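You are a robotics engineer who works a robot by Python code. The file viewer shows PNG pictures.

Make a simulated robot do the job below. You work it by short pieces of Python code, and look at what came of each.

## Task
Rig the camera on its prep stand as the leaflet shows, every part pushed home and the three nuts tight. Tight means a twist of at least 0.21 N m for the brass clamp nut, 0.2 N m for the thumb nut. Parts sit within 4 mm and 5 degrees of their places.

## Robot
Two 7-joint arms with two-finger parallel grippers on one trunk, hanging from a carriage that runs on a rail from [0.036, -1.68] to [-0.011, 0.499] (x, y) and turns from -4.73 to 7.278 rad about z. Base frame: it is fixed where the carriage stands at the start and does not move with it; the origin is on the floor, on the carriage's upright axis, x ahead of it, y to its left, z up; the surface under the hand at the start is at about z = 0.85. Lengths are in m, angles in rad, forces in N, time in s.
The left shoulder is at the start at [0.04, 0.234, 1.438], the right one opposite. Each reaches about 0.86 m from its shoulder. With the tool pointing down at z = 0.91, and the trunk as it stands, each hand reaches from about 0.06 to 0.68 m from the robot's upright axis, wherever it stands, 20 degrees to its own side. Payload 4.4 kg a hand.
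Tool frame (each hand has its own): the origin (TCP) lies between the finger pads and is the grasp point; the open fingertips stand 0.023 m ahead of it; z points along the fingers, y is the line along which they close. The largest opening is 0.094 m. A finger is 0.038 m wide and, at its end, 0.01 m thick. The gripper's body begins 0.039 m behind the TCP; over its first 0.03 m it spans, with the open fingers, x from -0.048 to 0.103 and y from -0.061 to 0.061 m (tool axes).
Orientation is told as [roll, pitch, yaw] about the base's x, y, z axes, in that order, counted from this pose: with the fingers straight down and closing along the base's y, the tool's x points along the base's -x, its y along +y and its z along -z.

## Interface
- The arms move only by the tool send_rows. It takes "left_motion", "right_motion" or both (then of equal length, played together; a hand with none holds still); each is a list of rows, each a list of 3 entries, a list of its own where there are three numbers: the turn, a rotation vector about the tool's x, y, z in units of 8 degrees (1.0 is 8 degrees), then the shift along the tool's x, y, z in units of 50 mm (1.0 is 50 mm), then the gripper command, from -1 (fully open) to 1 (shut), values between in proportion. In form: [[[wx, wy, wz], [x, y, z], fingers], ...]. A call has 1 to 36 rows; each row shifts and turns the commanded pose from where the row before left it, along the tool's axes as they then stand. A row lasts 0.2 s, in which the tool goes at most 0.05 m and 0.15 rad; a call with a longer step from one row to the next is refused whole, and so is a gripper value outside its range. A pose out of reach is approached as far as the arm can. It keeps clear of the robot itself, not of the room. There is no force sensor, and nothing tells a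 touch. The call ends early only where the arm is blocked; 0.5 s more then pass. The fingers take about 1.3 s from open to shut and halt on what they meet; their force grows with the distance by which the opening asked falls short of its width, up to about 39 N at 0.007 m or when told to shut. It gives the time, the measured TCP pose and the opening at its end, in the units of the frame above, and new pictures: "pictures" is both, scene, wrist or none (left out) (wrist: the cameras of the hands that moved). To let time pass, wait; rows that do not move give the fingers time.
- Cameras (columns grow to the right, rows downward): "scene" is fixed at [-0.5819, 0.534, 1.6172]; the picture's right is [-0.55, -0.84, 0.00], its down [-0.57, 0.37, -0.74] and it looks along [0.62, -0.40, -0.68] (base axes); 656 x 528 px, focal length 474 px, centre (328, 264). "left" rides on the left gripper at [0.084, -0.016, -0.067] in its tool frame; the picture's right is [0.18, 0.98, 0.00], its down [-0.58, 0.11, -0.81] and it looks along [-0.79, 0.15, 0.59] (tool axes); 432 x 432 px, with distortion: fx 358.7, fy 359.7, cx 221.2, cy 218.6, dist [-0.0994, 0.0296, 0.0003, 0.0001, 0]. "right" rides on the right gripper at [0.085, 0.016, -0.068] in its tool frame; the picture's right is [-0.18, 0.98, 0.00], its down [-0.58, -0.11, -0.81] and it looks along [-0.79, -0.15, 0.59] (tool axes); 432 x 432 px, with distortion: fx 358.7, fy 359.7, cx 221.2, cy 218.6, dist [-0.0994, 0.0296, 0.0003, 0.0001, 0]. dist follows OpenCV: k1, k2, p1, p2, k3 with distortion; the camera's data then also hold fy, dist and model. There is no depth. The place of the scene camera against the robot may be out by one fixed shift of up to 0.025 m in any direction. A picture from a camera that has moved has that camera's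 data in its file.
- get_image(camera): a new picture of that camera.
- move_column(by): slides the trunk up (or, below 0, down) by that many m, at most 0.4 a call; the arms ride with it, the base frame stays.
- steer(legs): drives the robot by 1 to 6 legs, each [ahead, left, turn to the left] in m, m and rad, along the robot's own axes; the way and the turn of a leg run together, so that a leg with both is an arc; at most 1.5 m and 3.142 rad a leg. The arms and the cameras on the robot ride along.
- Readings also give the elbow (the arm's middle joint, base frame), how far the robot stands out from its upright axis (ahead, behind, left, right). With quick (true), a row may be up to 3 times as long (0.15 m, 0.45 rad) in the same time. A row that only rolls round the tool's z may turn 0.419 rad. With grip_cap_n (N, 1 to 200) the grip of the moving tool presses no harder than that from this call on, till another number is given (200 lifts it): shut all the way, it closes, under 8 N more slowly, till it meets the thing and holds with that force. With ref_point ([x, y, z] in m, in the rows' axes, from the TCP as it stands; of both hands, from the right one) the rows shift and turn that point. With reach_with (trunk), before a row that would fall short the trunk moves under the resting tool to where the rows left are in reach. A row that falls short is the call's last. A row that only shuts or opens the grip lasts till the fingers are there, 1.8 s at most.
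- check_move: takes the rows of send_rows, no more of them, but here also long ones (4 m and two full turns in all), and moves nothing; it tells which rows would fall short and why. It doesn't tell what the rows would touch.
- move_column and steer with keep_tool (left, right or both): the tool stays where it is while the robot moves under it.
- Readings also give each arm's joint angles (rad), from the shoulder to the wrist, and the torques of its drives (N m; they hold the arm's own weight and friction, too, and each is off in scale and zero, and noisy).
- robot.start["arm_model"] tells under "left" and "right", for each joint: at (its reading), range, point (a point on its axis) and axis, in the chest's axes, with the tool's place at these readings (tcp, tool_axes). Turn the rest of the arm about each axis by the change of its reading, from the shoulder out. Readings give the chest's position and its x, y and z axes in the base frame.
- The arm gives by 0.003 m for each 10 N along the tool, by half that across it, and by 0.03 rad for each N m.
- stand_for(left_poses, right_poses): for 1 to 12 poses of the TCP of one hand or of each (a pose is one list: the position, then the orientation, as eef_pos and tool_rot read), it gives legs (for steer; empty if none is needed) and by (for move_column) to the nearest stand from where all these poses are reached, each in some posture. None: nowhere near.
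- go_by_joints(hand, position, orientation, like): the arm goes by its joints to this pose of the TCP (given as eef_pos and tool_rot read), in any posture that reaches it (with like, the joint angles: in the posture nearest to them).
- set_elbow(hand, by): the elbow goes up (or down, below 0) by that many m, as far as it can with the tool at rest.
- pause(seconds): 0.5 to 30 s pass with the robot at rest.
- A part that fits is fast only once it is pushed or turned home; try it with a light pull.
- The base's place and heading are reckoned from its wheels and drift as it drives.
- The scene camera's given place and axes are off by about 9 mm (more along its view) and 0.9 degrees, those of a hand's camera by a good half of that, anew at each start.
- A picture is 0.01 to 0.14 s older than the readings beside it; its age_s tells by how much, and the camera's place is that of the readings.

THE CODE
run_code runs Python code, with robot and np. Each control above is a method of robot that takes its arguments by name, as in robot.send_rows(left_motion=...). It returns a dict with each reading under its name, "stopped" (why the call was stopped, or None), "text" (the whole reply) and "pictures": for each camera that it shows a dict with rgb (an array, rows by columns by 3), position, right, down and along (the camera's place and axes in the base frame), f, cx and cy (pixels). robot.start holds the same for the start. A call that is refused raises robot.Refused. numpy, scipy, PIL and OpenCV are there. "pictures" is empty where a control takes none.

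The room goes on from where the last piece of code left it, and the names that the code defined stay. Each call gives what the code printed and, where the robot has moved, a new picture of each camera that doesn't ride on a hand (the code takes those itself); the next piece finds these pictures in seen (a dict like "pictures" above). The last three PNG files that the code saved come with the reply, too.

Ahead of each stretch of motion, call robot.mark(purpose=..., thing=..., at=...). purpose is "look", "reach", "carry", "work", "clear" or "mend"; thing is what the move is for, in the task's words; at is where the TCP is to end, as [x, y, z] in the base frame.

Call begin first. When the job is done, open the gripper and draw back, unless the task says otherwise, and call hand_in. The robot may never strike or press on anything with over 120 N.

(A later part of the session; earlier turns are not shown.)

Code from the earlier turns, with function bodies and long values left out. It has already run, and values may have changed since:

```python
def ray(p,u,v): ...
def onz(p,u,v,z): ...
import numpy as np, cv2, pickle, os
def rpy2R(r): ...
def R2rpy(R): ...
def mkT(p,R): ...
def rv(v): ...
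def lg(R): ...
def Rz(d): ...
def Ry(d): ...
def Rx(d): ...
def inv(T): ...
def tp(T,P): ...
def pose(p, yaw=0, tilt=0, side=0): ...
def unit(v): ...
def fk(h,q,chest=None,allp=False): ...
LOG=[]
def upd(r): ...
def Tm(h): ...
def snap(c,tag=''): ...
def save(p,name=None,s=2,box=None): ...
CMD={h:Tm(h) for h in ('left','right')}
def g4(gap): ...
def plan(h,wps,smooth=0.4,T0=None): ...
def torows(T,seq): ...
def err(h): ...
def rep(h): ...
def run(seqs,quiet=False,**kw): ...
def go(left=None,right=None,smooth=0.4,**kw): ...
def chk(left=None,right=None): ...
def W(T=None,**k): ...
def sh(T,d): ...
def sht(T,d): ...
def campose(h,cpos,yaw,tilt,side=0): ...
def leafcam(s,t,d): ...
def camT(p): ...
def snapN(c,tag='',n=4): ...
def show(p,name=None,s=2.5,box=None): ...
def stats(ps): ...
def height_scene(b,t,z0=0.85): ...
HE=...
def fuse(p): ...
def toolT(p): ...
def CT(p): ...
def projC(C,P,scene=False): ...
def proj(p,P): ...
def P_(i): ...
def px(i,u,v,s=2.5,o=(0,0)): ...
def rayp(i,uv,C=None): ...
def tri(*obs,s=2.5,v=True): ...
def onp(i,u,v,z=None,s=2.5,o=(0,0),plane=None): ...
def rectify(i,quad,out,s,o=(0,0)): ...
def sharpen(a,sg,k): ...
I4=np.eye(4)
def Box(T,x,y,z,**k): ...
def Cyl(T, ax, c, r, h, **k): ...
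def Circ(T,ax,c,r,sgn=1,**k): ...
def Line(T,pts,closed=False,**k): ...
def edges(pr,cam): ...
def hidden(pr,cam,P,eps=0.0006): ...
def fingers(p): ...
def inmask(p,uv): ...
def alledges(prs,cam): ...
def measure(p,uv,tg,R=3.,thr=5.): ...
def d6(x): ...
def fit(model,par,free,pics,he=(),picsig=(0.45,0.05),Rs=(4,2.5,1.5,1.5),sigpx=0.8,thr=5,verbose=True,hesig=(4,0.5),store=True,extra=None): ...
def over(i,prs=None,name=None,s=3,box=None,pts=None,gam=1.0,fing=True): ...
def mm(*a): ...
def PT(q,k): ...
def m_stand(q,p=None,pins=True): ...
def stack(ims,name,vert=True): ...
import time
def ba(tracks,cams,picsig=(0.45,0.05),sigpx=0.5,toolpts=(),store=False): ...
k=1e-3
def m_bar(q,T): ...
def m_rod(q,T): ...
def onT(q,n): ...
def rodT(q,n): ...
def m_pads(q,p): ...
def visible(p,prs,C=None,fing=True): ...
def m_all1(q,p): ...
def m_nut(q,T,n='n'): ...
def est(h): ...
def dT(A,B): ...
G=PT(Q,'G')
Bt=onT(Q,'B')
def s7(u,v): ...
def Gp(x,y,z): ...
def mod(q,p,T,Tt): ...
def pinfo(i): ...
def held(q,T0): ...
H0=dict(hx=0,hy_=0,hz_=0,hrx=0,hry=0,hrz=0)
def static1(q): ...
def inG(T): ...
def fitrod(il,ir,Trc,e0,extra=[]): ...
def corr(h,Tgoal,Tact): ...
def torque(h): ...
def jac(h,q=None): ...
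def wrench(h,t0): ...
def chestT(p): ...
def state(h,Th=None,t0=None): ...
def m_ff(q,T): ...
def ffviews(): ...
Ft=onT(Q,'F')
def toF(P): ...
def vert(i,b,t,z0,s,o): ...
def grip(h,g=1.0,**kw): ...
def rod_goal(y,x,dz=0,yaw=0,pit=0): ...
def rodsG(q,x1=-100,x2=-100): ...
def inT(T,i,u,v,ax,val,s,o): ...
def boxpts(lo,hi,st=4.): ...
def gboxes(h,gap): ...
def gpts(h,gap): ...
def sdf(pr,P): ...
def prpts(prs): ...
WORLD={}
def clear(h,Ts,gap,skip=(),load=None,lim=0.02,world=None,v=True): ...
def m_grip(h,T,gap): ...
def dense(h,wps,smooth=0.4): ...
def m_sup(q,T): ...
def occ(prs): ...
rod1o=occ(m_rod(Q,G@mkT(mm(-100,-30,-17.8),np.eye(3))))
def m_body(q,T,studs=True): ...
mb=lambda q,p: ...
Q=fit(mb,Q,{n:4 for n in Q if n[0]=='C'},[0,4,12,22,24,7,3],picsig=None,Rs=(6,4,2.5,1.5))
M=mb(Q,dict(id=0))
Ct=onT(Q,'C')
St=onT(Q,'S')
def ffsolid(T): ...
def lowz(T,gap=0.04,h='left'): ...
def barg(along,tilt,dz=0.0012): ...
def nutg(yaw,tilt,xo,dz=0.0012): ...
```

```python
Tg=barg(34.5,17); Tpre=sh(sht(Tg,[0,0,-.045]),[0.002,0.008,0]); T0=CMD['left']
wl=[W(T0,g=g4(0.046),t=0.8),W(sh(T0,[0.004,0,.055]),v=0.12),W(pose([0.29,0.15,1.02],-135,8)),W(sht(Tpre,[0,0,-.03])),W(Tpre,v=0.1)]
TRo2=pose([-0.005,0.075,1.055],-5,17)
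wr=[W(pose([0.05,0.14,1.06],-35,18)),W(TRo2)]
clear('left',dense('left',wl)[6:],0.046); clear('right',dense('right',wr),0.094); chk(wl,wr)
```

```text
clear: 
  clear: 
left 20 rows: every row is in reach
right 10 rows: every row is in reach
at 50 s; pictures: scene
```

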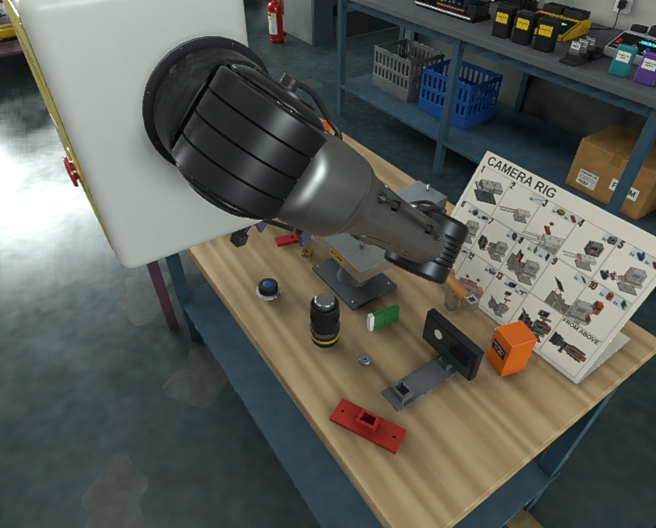

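```python
robot.mark(purpose='reach',thing='clamp bar',at=Tg[:3,3].tolist())
r=go(wl,wr)
pl=snapN('left','barpre'); pr=snapN('right','obs2'); E=state('left'); state('right')
M=rodsG(Q)+static1(Q)+m_sup(Q,St)+m_ff(Q,Ft)
over(pl,M,s=4); over(pr,M,s=4)
```

```text
left pos [0.2853 0.1332 0.921 ] err mm [ 2.1 -0.8 -0.9] deg [ 0.31 -0.13  0.13] gap 0.046 q [-0.44  0.19  0.07  2.05  0.26 -1.33 -0.2 ]
right pos [-0.0048  0.0759  1.0556] err mm [0.2 0.9 0.6] deg [-0.02 -0.19  0.07] gap 0.0941 q [ 1.26  0.39 -1.96  2.04  0.96 -1.    0.34]
left fused-cmd [ 1.94 -1.06 -0.36] [ 0.28 -0.09  0.12] part F 
right fused-cmd [-0.16  1.17  0.35] [ 0.01 -0.2   0.  ] part F
at 54 s; pictures: scene, o26.png, o27.png
```

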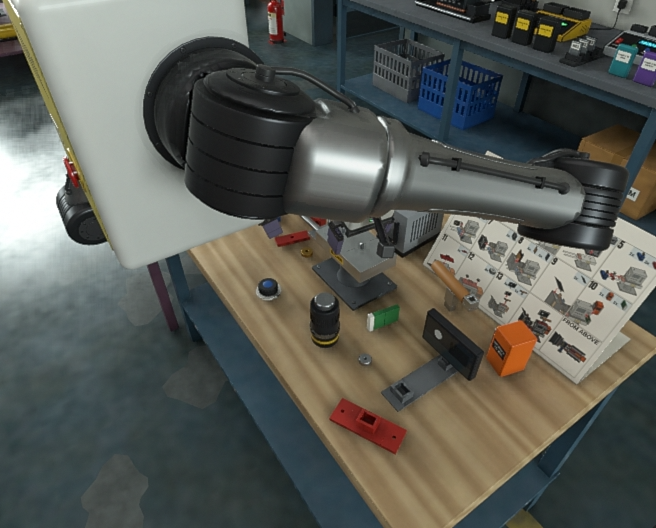

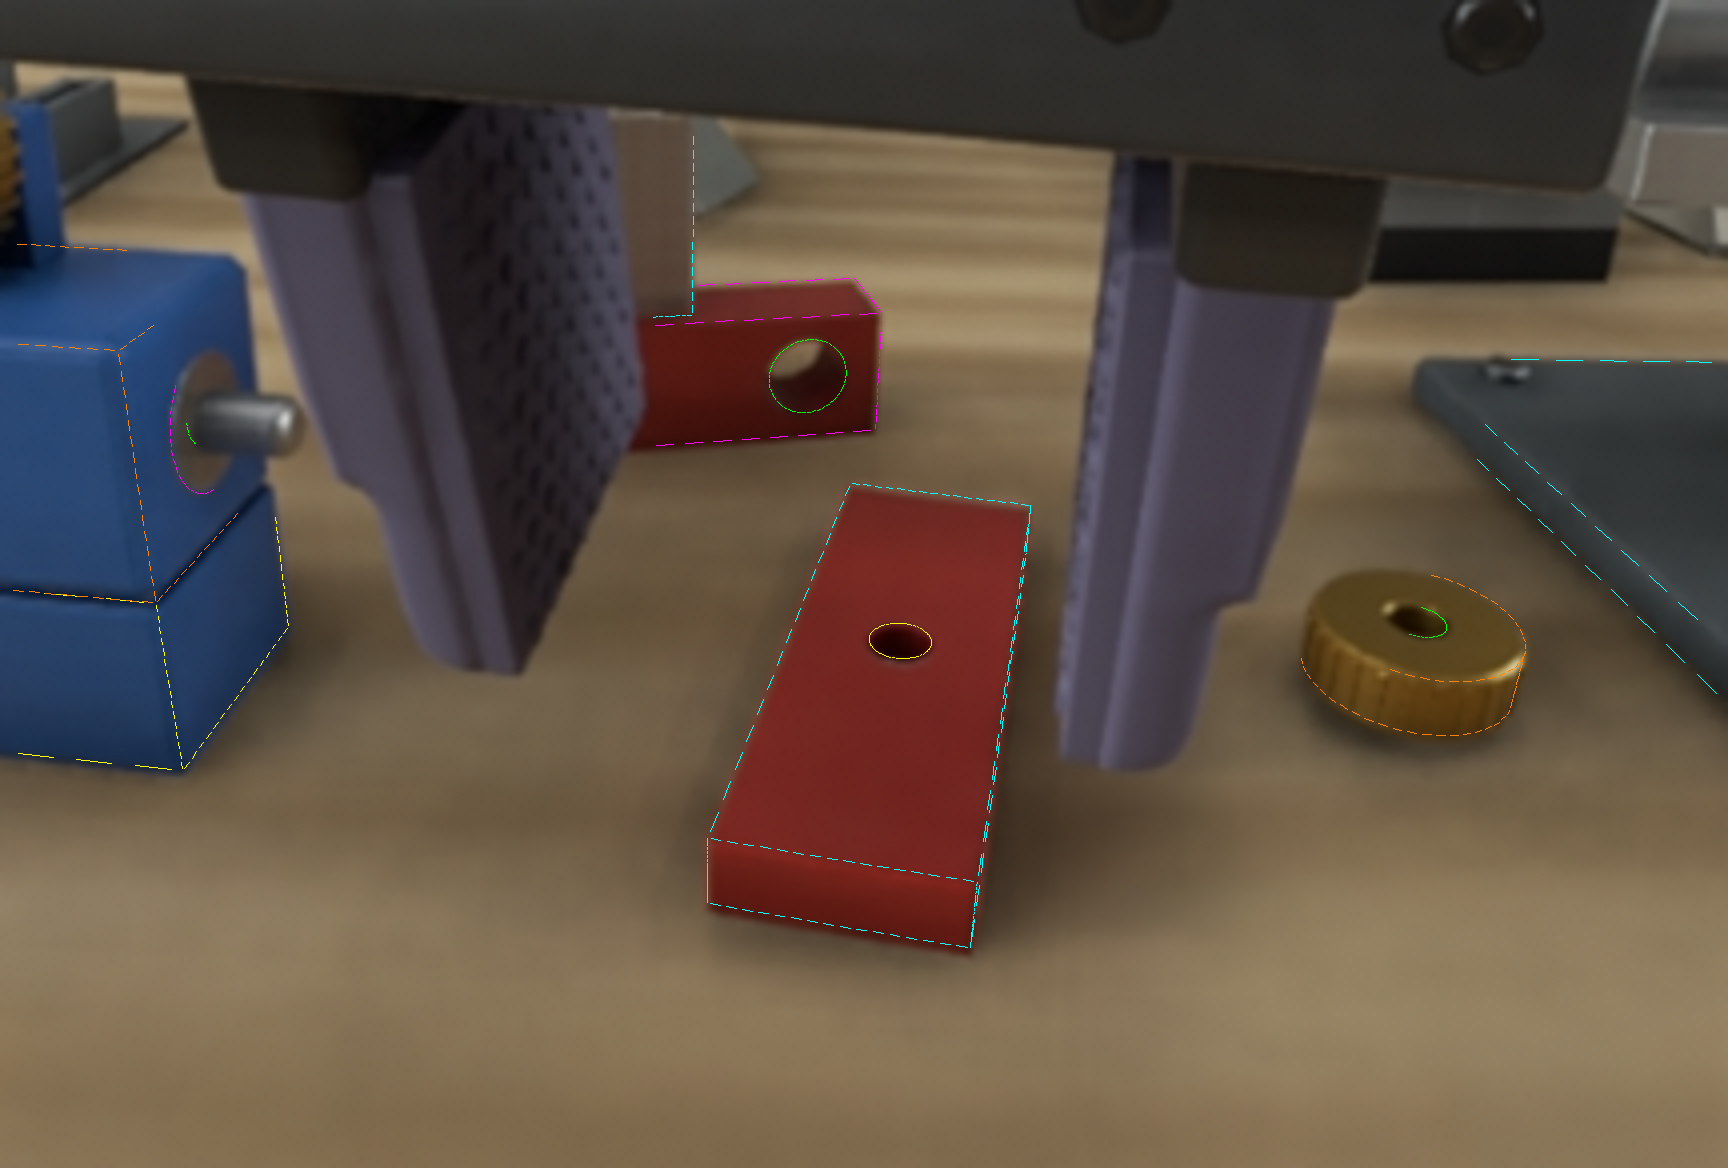

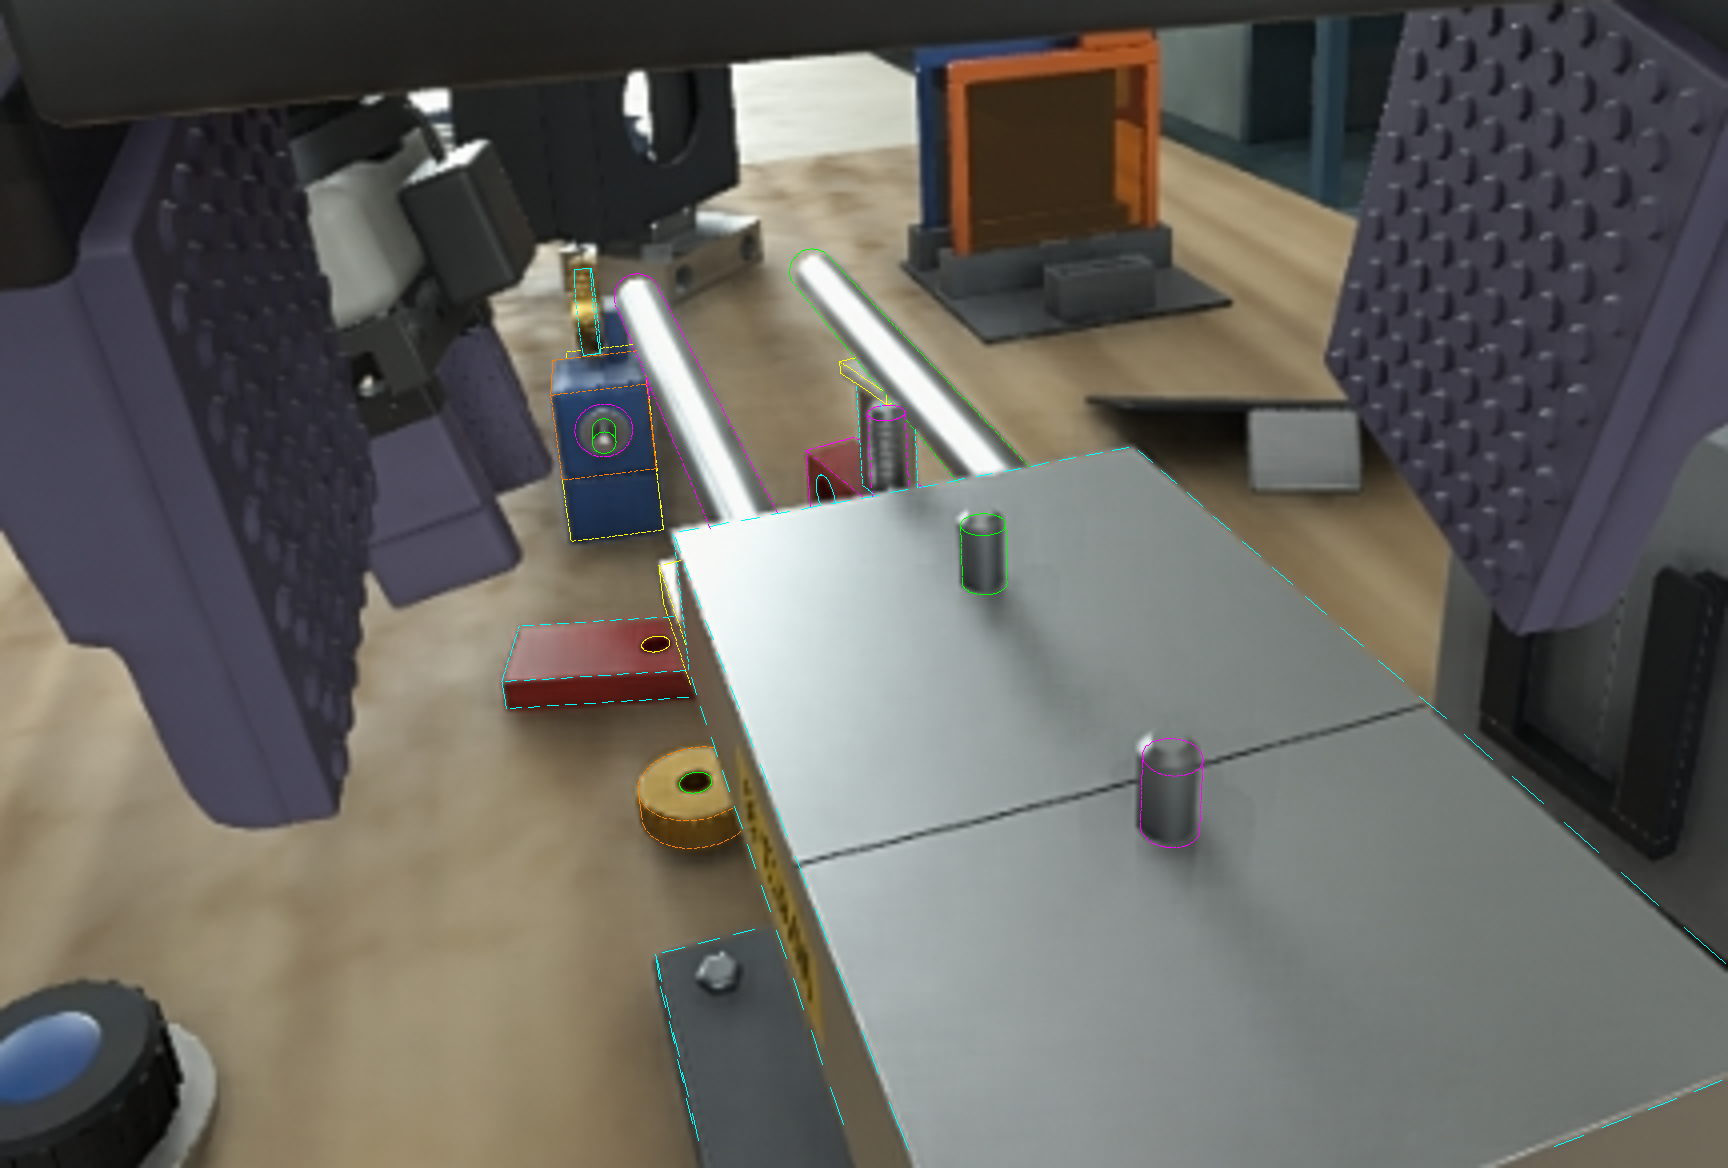

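```python
def fingers(p):
    T=CT(p)@inv(HE[p['cam']]); g=max(p['gap'],0)/2; out=[]
    for s in (-1,1):
        out.append(Box(T,(-.0202,.0202),sorted((s*(g-.0008),s*(g+.012))),(-.04,.024),occ=True))
        out.append(Box(T,(-.0205,.0205),sorted((s*(g-.0008),s*(g+.0175))),(-.04,.005),occ=True))
    return out
def m_all2(q,p):
    q=dict(q); q['fB']=q['Gz']-q['tz']; o=[]; i=p['id']; Gq=PT(q,'G')
    if i in (5,7,12,27,26): o+=m_stand(q)
    if i in (5,7,12,14,26,27): o+=m_nut(q,onT(q,'N'))
    if i in (7,9,12,14,22,26,27): o+=m_bar(q,onT(q,'B'))
    if i in (7,12,22,26): o+=m_sup(q,onT(q,'S'))
    if i in (9,11,26,27,12): o+=m_ff(q,onT(q,'F'))[:2]
    if i in (9,11): o+=m_nut(q,onT(q,'M'),'m')+m_rod(q,rodT(q,'R1'))+m_rod(q,rodT(q,'R2'))
    if i in (22,): o+=occ(rodsG(q,-100,14))
    if i in (27,): o+=occ(rodsG(q))
    return o+m_pads(q,p)
Q['FbH']=56; Q['fT']=103.4
for i in (22,14): LOG[i].pop('Tf',None)
free={n:2 for n in 'Gx Gy Gz Gyaw tz Bx By Byaw bH Nx Ny nH Sx Sy Syaw Fx Fy Fyaw FbH FW Mx My R1y R2y Rz fT lL lT sx p1 p2 ph st'.split()}; free.update(fw=0.4,fz1=0.4,fd=0.7)
t=time.time(); Q=fit(m_all2,Q,free,[5,7,9,11,12,14,22,26,27],he=('left','right'),Rs=(1.8,),picsig=(0.5,0.06)); print(time.time()-t)
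G=PT(Q,'G'); Bt=onT(Q,'B'); St=onT(Q,'S'); Ft=onT(Q,'F')
```

```text
Gx=149.27(0.24) Gy=32.33(0.23) Gz=961.35(0.28) Gyaw=1.24(0.07) tz=849.82(0.32) Bx=270.73(0.23) By=79.36(0.23) Byaw=77.29(0.12) bH=9.39(0.11) Nx=197.82(0.24) Ny=79.11(0.23) nH=13.16(0.14) Sx=313.88(0.26) Sy=-7.73(0.30) Syaw=12.81(0.18) Fx=362.19(0.28) Fy=98.46(0.30) Fyaw=-5.11(0.20) FbH=57.16(0.22) FW=33.48(0.25) Mx=524.46(0.31) My=155.62(0.31) R1y=224.15(0.30) R2y=269.09(0.29) Rz=868.15(0.57) fT=103.36(0.22) lL=34.54(0.15) lT=25.94(0.13) sx=16.83(0.16) p1=39.97(0.28) p2=109.68(0.31) ph=11.92(0.28) st=9.67(0.26) fw=18.62(0.23) fz1=23.18(0.17) fd=0.85(0.04)
HE left [ 92.7  -20.54 -77.97] [-0.    0.51  0.45] sd [0.11 0.2  0.2  0.05 0.05 0.04]
HE right [ 85.34  21.45 -69.34] [-0.13  0.36 -0.02] sd [0.16 0.28 0.24 0.07 0.07 0.06]
 pic 5 n 797 med 0.24 dpose mm [-0.06 -0.26  0.11] deg [-0.01  0.    0.03]
 pic 7 n 792 med 0.22 dpose mm [0.42 0.13 0.09] deg [ 0.03  0.01 -0.01]
 pic 9 n 679 med 0.18 dpose mm [-0.17 -0.61  0.14] deg [-0.03  0.02  0.01]
 pic 11 n 348 med 0.16 dpose mm [ 0.26  0.62 -0.32] deg [ 0.02 -0.01  0.  ]
 pic 12 n 1136 med 0.23 dpose mm [-0.07  0.15  0.03] deg [ 0. -0.  0.]
 pic 14 n 358 med 0.19 dpose mm [-0.21 -0.   -0.33] deg [-0.   -0.02  0.01]
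 pic 22 n 345 med 0.22 dpose mm [-0.21  0.55  0.2 ] deg [0.03 0.02 0.01]
 pic 26 n 581 med 0.25 dpose mm [ 0.2 -0.3  0.2] deg [ 0.   -0.02 -0.03]
 pic 27 n 919 med 0.26 dpose mm [-0.16 -0.25 -0.1 ] deg [ 0.01 -0.01 -0.03]
58.42423605918884
at 54 s; pictures: none, as the robot has not moved
```

```python
for h,ids in (('left',(5,7,9,11,14,16,20,22,26)),('right',(6,8,10,12,27))):
    Es=np.array([np.r_[dT(toolT(LOG[i]),LOG[i]['cmd'])] for i in ids]); print(h,'\n',Es,'\nmean',Es.mean(0))
CMD['left']=sh(CMD['left'],mm(0.8,-0.4,-0.3))
WORLD.update(stand=m_stand(Q),rods=rodsG(Q))
Tg=barg(34.5,17,0.0013); T0=CMD['left']
r=go(left=[W(sh(sht(Tg,[0,0,-.015]),mm(-.6,2,0)),v=0.08),W(sh(Tg,mm(-.6,0.5,0)),v=0.05)]); E=state('left'); print('low',lowz(E)); grip('left')
pl=snapN('left','bargrip'); E=state('left'); over(pl,static1(Q),s=4)
```

```text
left 
 [[ 0.55 -0.22 -0.71 -0.38 -0.06  0.08]
 [ 1.31 -0.4  -0.66  0.12 -0.1   0.03]
 [-0.34 -0.83 -1.08 -0.23  0.14  0.22]
 [-1.6  -0.24  0.71  0.09 -0.02  0.07]
 [ 1.26 -1.43 -1.02 -0.16 -0.13  0.21]
 [ 0.3  -0.89 -0.68 -0.14 -0.08  0.07]
 [ 0.99  1.17 -1.84 -0.19  0.19  0.38]
 [ 0.85  0.09  0.87  0.02 -0.12  0.15]
 [ 2.14 -1.36 -0.16  0.28 -0.11  0.09]] 
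mean [ 0.6067 -0.4567 -0.5078 -0.0656 -0.0322  0.1444]
right 
 [[ 1.22 -0.29  0.78  0.34 -0.05 -0.35]
 [-0.25  0.61 -0.26  0.31 -0.03 -0.18]
 [-2.74  0.81  2.73 -0.07 -0.22  0.  ]
 [-1.54  0.63  2.72  0.14 -0.14 -0.09]
 [-0.32  0.92  0.25  0.02 -0.21 -0.03]] 
mean [-0.726  0.536  1.244  0.148 -0.13  -0.13 ]
left pos [0.2787 0.1135 0.8788] err mm [ 1.  -0.   0.1] deg [ 0.31 -0.13  0.06] gap 0.046 q [-0.37  0.17  0.04  1.88  0.23 -1.23 -0.21]
left fused-cmd [0.95 0.16 0.22] [ 0.32 -0.1  -0.01] part F 
low 0.8513882812841739
left gap 0.029
left fused-cmd [1.06 0.52 0.31] [-0.01  0.1  -0.05] part F
at 57 s; pictures: scene, o28.png
```

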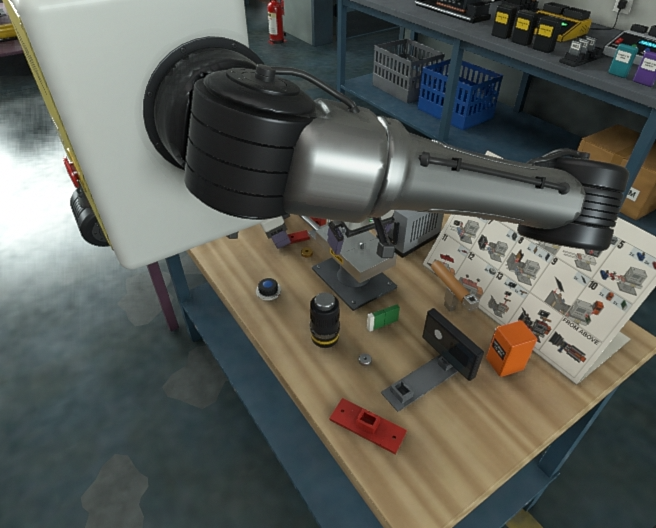

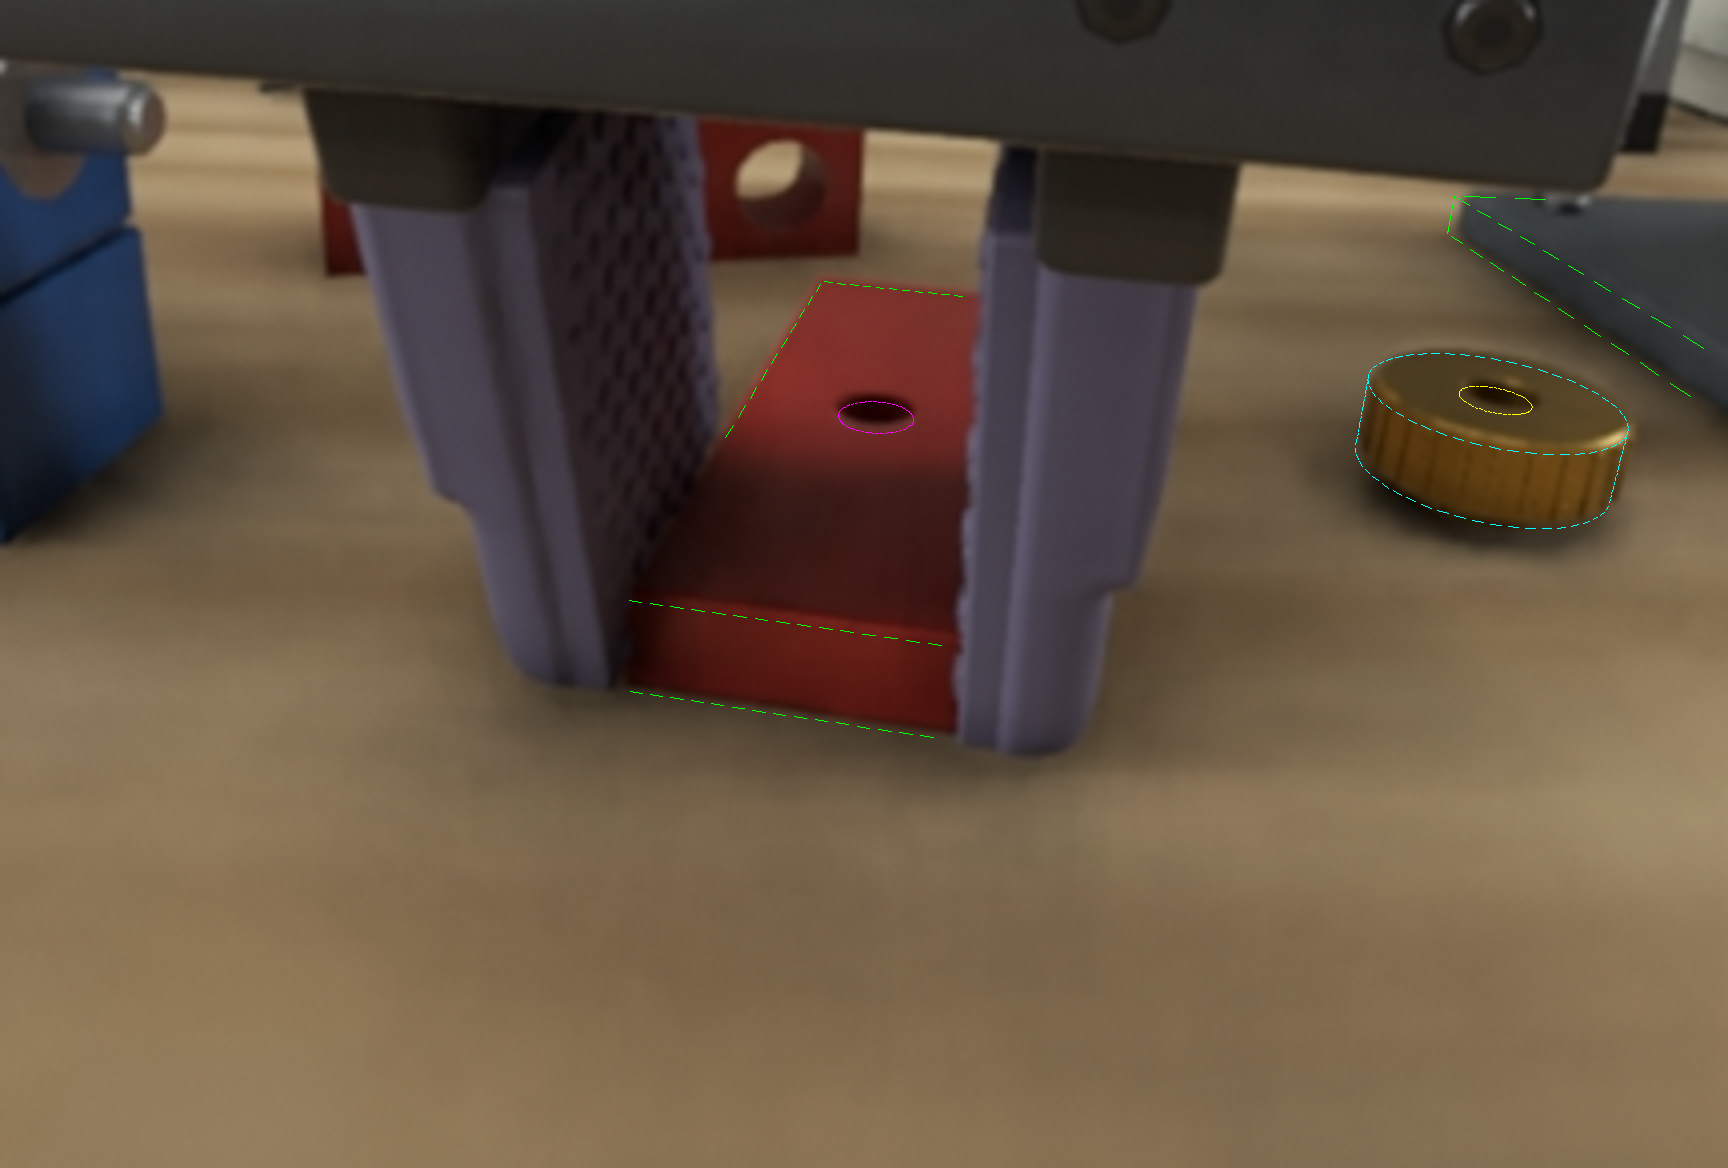

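```python
def fitheld(pics,ih,Th,part,world,free=None,Rs=(3,1.5),**kw):
    """Th: part in the tool frame of picture ih"""
    def m(q,p): return part(p['all'][ih]@held(q,Th))+(world(p) if callable(world) else world)
    q=fit(m,{**H0},free or dict(hx=1,hy_=1,hz_=1,hrx=1,hry=1,hrz=1),pics,Rs=Rs,picsig=kw.pop('picsig',(0.55,0.06)),**kw)
    return held(q,Th)
Tb=inv(toolT(LOG[28]))@Bt
Tb=fitheld([28],28,Tb,lambda T:m_bar(Q,T),m_nut(Q,onT(Q,'N'))+m_sup(Q,St)+m_ff(Q,Ft)+m_stand(Q),free=dict(hx=1,hy_=1,hz_=0.6,hrx=.3,hry=.3,hrz=.5))
def bar_goal(z,x=17.0,y=0): return G@mkT(mm(x,y,z),Rz(90))@inv(Tb)
Ts=bar_goal(15); T0=CMD['left']
wl=[W(sh(T0,[0.003,0.012,0.012]),v=0.08),W(sh(T0,[0.008,0.062,0.04]),v=0.15),W(sh(T0,[-.005,0.06,0.135])),W(sh(Ts,[0.02,0.02,0.025])),W(sh(Ts,[0,0,.012]),v=0.12),W(Ts,v=0.05)]
WORLD['rhand']=m_grip('right',CMD['right'],0.094)
clear('left',dense('left',wl),0.029,skip=('bar','table'),load=m_bar(Q,Tb)); chk(wl)
```

```text
hx=0.02(0.61) hy_=-0.03(0.24) hz_=0.66(0.33) hrx=0.05(0.28) hry=0.00(0.19) hrz=0.02(0.39)
 pic 28 n 427 med 0.37 dpose mm [ 0.82  0.52 -0.2 ] deg [ 0.01 -0.06 -0.01]
  clear: LOAD/stand 5.3, xbox/rods 8.2, tip-/stand 16.0, body/rods 16.2
left 14 rows: every row is in reach
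at 57 s; pictures: scene
```

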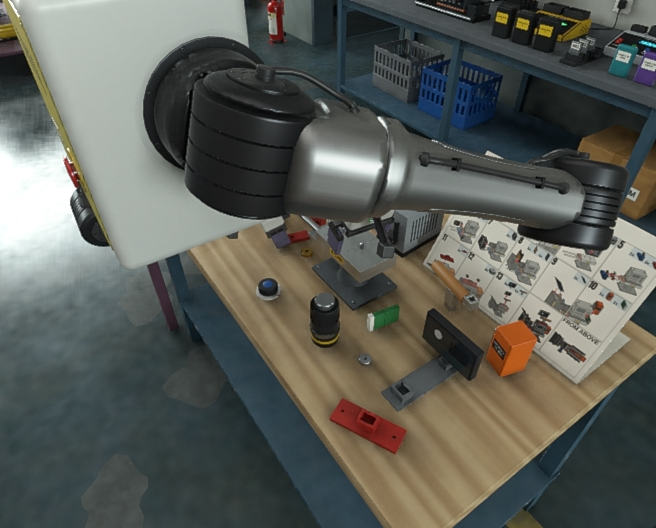

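```python
robot.mark(purpose='carry',thing='clamp bar',at=Ts[:3,3].tolist())
r=go(wl)
pl=snapN('left','barstage'); pr=snapN('right','barstage')
rig=lambda: m_stand(Q)+rodsG(Q)
Tb2=fitheld([pl['id'],pr['id']],pl['id'],Tb,lambda T:m_bar(Q,T),lambda p:rig()+m_nut(Q,onT(Q,'N'))+m_sup(Q,St)+(m_grip('left',p['all'][pl['id']],.029) if p['cam']=='right' else []),free=dict(hx=.5,hy_=.5,hz_=0.5,hrx=.3,hry=1,hrz=.5))
print('bar',inG(toolT(pl)@Tb2@mkT([0,0,0],Rz(-90))),'tool-cmd',dT(toolT(pl),CMD['left']))
M=m_bar(Q,toolT(pl)@Tb2)+rig(); over(pl,M,s=4); over(pr,M,s=7,box=(100,170,330,330))
```

```text
left pos [0.1673 0.0682 1.0043] err mm [ 1.6 -0.1 -0.6] deg [-0.05  0.18  0.12] gap 0.029 q [-0.22 -0.05 -0.15  2.16 -0.12 -1.66  0.13]
hx=-0.25(0.32) hy_=0.07(0.19) hz_=0.09(0.18) hrx=0.03(0.26) hry=0.23(0.16) hrz=0.04(0.37)
 pic 29 n 496 med 0.37 dpose mm [-0.37  0.01  0.63] deg [-0.01 -0.13 -0.01]
 pic 30 n 759 med 0.24 dpose mm [-0.07 -0.17 -0.29] deg [-0.01  0.02  0.02]
bar (array([17.75, -0.41, 15.55]), array([-0.28,  0.06,  0.11])) tool-cmd (array([ 0.79, -0.12,  0.43]), array([-0.05,  0.03,  0.06]))
at 60 s; pictures: scene, o29.png, o30.png
```

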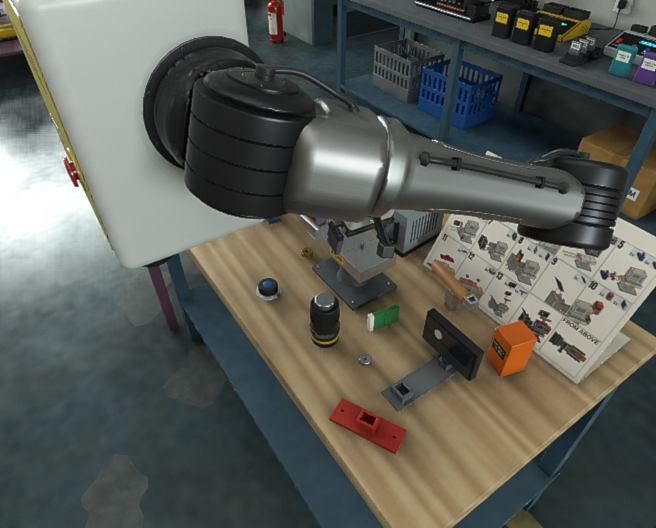

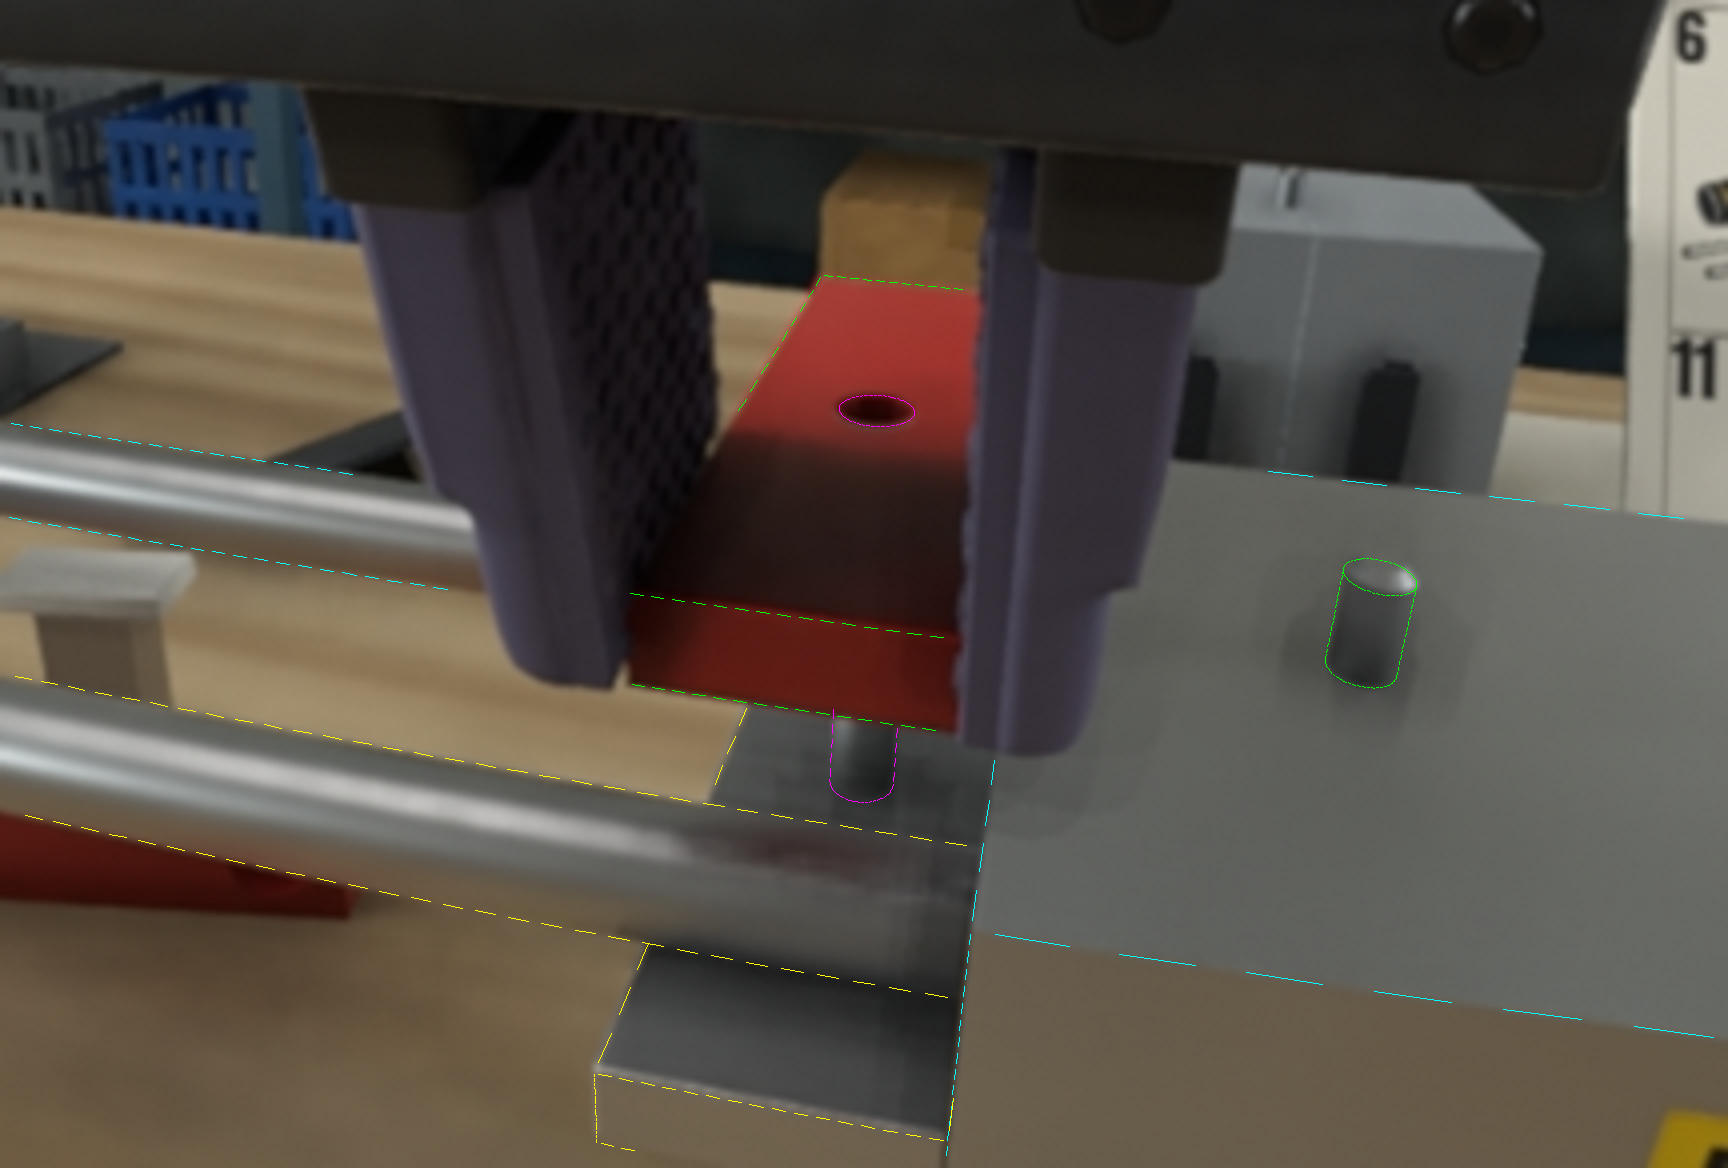

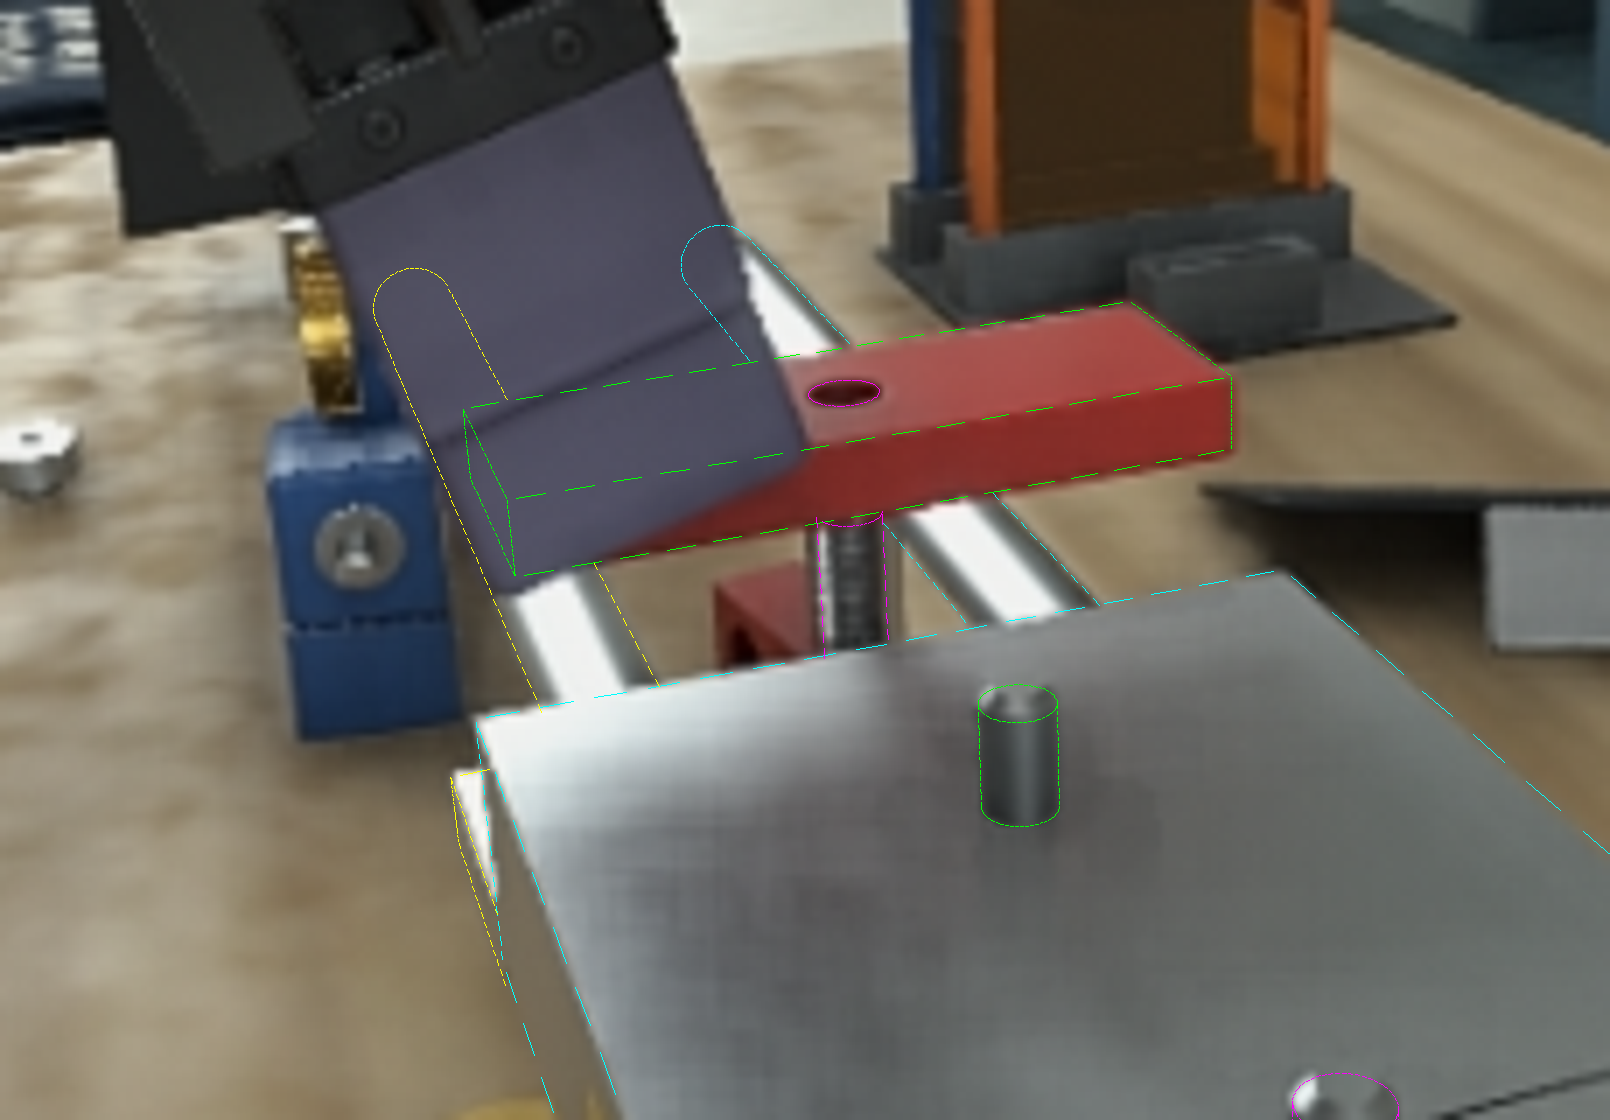

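```python
Tb=Tb2; OFF=inv(toolT(LOG[29]))@CMD['left']; t0=torque('left')
r=go(left=[W(bar_goal(11.5,16.9)@OFF,v=0.015),W(bar_goal(0.3,16.9)@OFF,v=0.02)],smooth=0.2)
pl=snapN('left','barin'); pr=snapN('right','barin'); E=state('left',Tb@mkT([0,0,0],Rz(-90)),t0)
M=m_bar(Q,toolT(pl)@Tb)+rig(); stack([over(pl,M,s=3,name=False,box=(80,160,400,400)),over(pr,M,s=4,box=(100,170,330,330),name=False)],'a.png',vert=False)
```

```text
left pos [0.167  0.0684 0.9899] err mm [ 2.2 -0.1  0.1] deg [ 0.13 -0.09  0.15] gap 0.029 q [-0.22 -0.04 -0.15  2.12 -0.12 -1.62  0.13]
left fused-cmd [ 1.79 -0.07 -0.04] [ 0.15 -0.11  0.2 ] part [18.06  0.13 -0.29] [ 0.19 -0.15  0.14] F [-2.36 -1.49  0.03  0.34 -0.59  0.05]
at 62 s; pictures: scene, a.png
```

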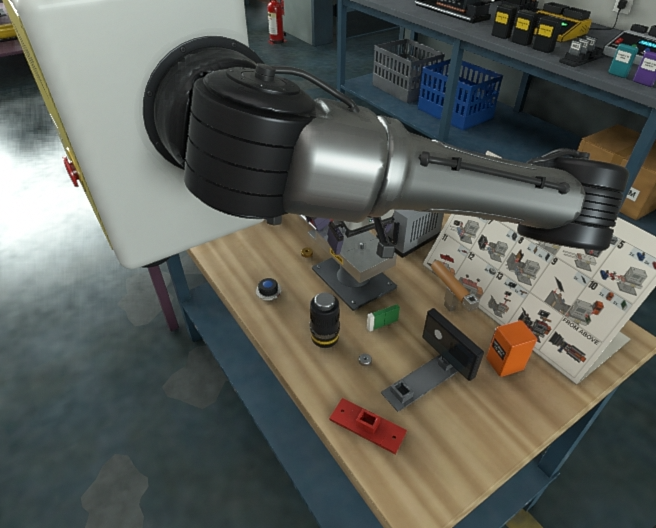

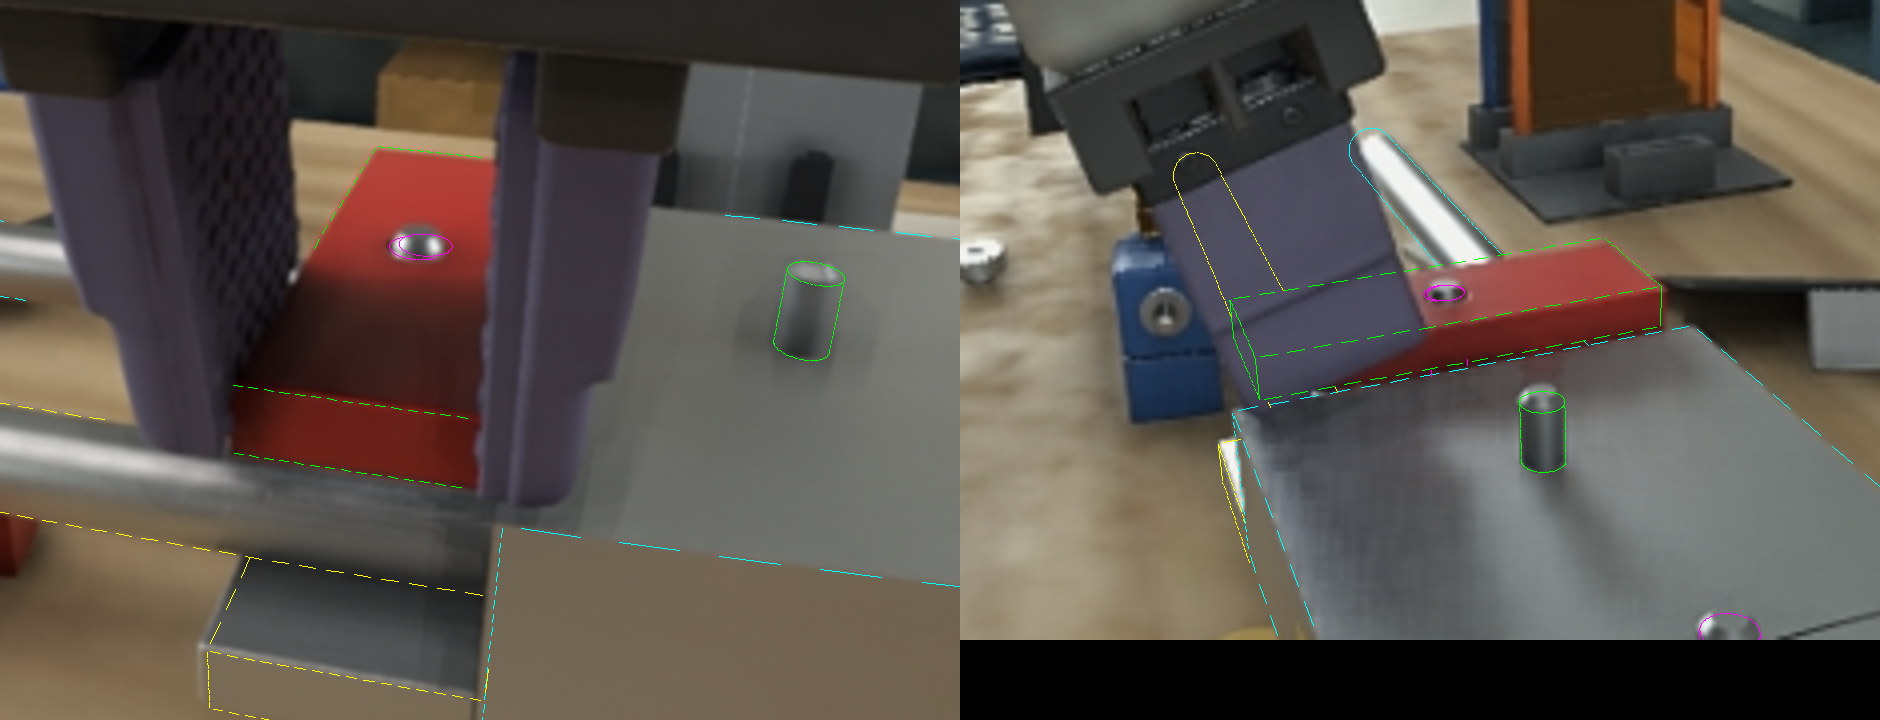

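```python
robot.mark(purpose='clear',thing='clamp bar',at=CMD['left'][:3,3].tolist())
grip('left',g4(0.04))
pl=snapN('left','barrel'); pr=snapN('right','barrel')
BarG=G@mkT(mm(17,0,-10.3),Rz(90))
M=m_bar(Q,BarG)+rig(); stack([over(pl,M,s=3,name=False,box=(80,160,400,400)),over(pr,M,s=4,box=(100,170,330,330),name=False)],'a.png',vert=False)
```

```text
left gap 0.0398
at 62 s; pictures: scene, a.png
```

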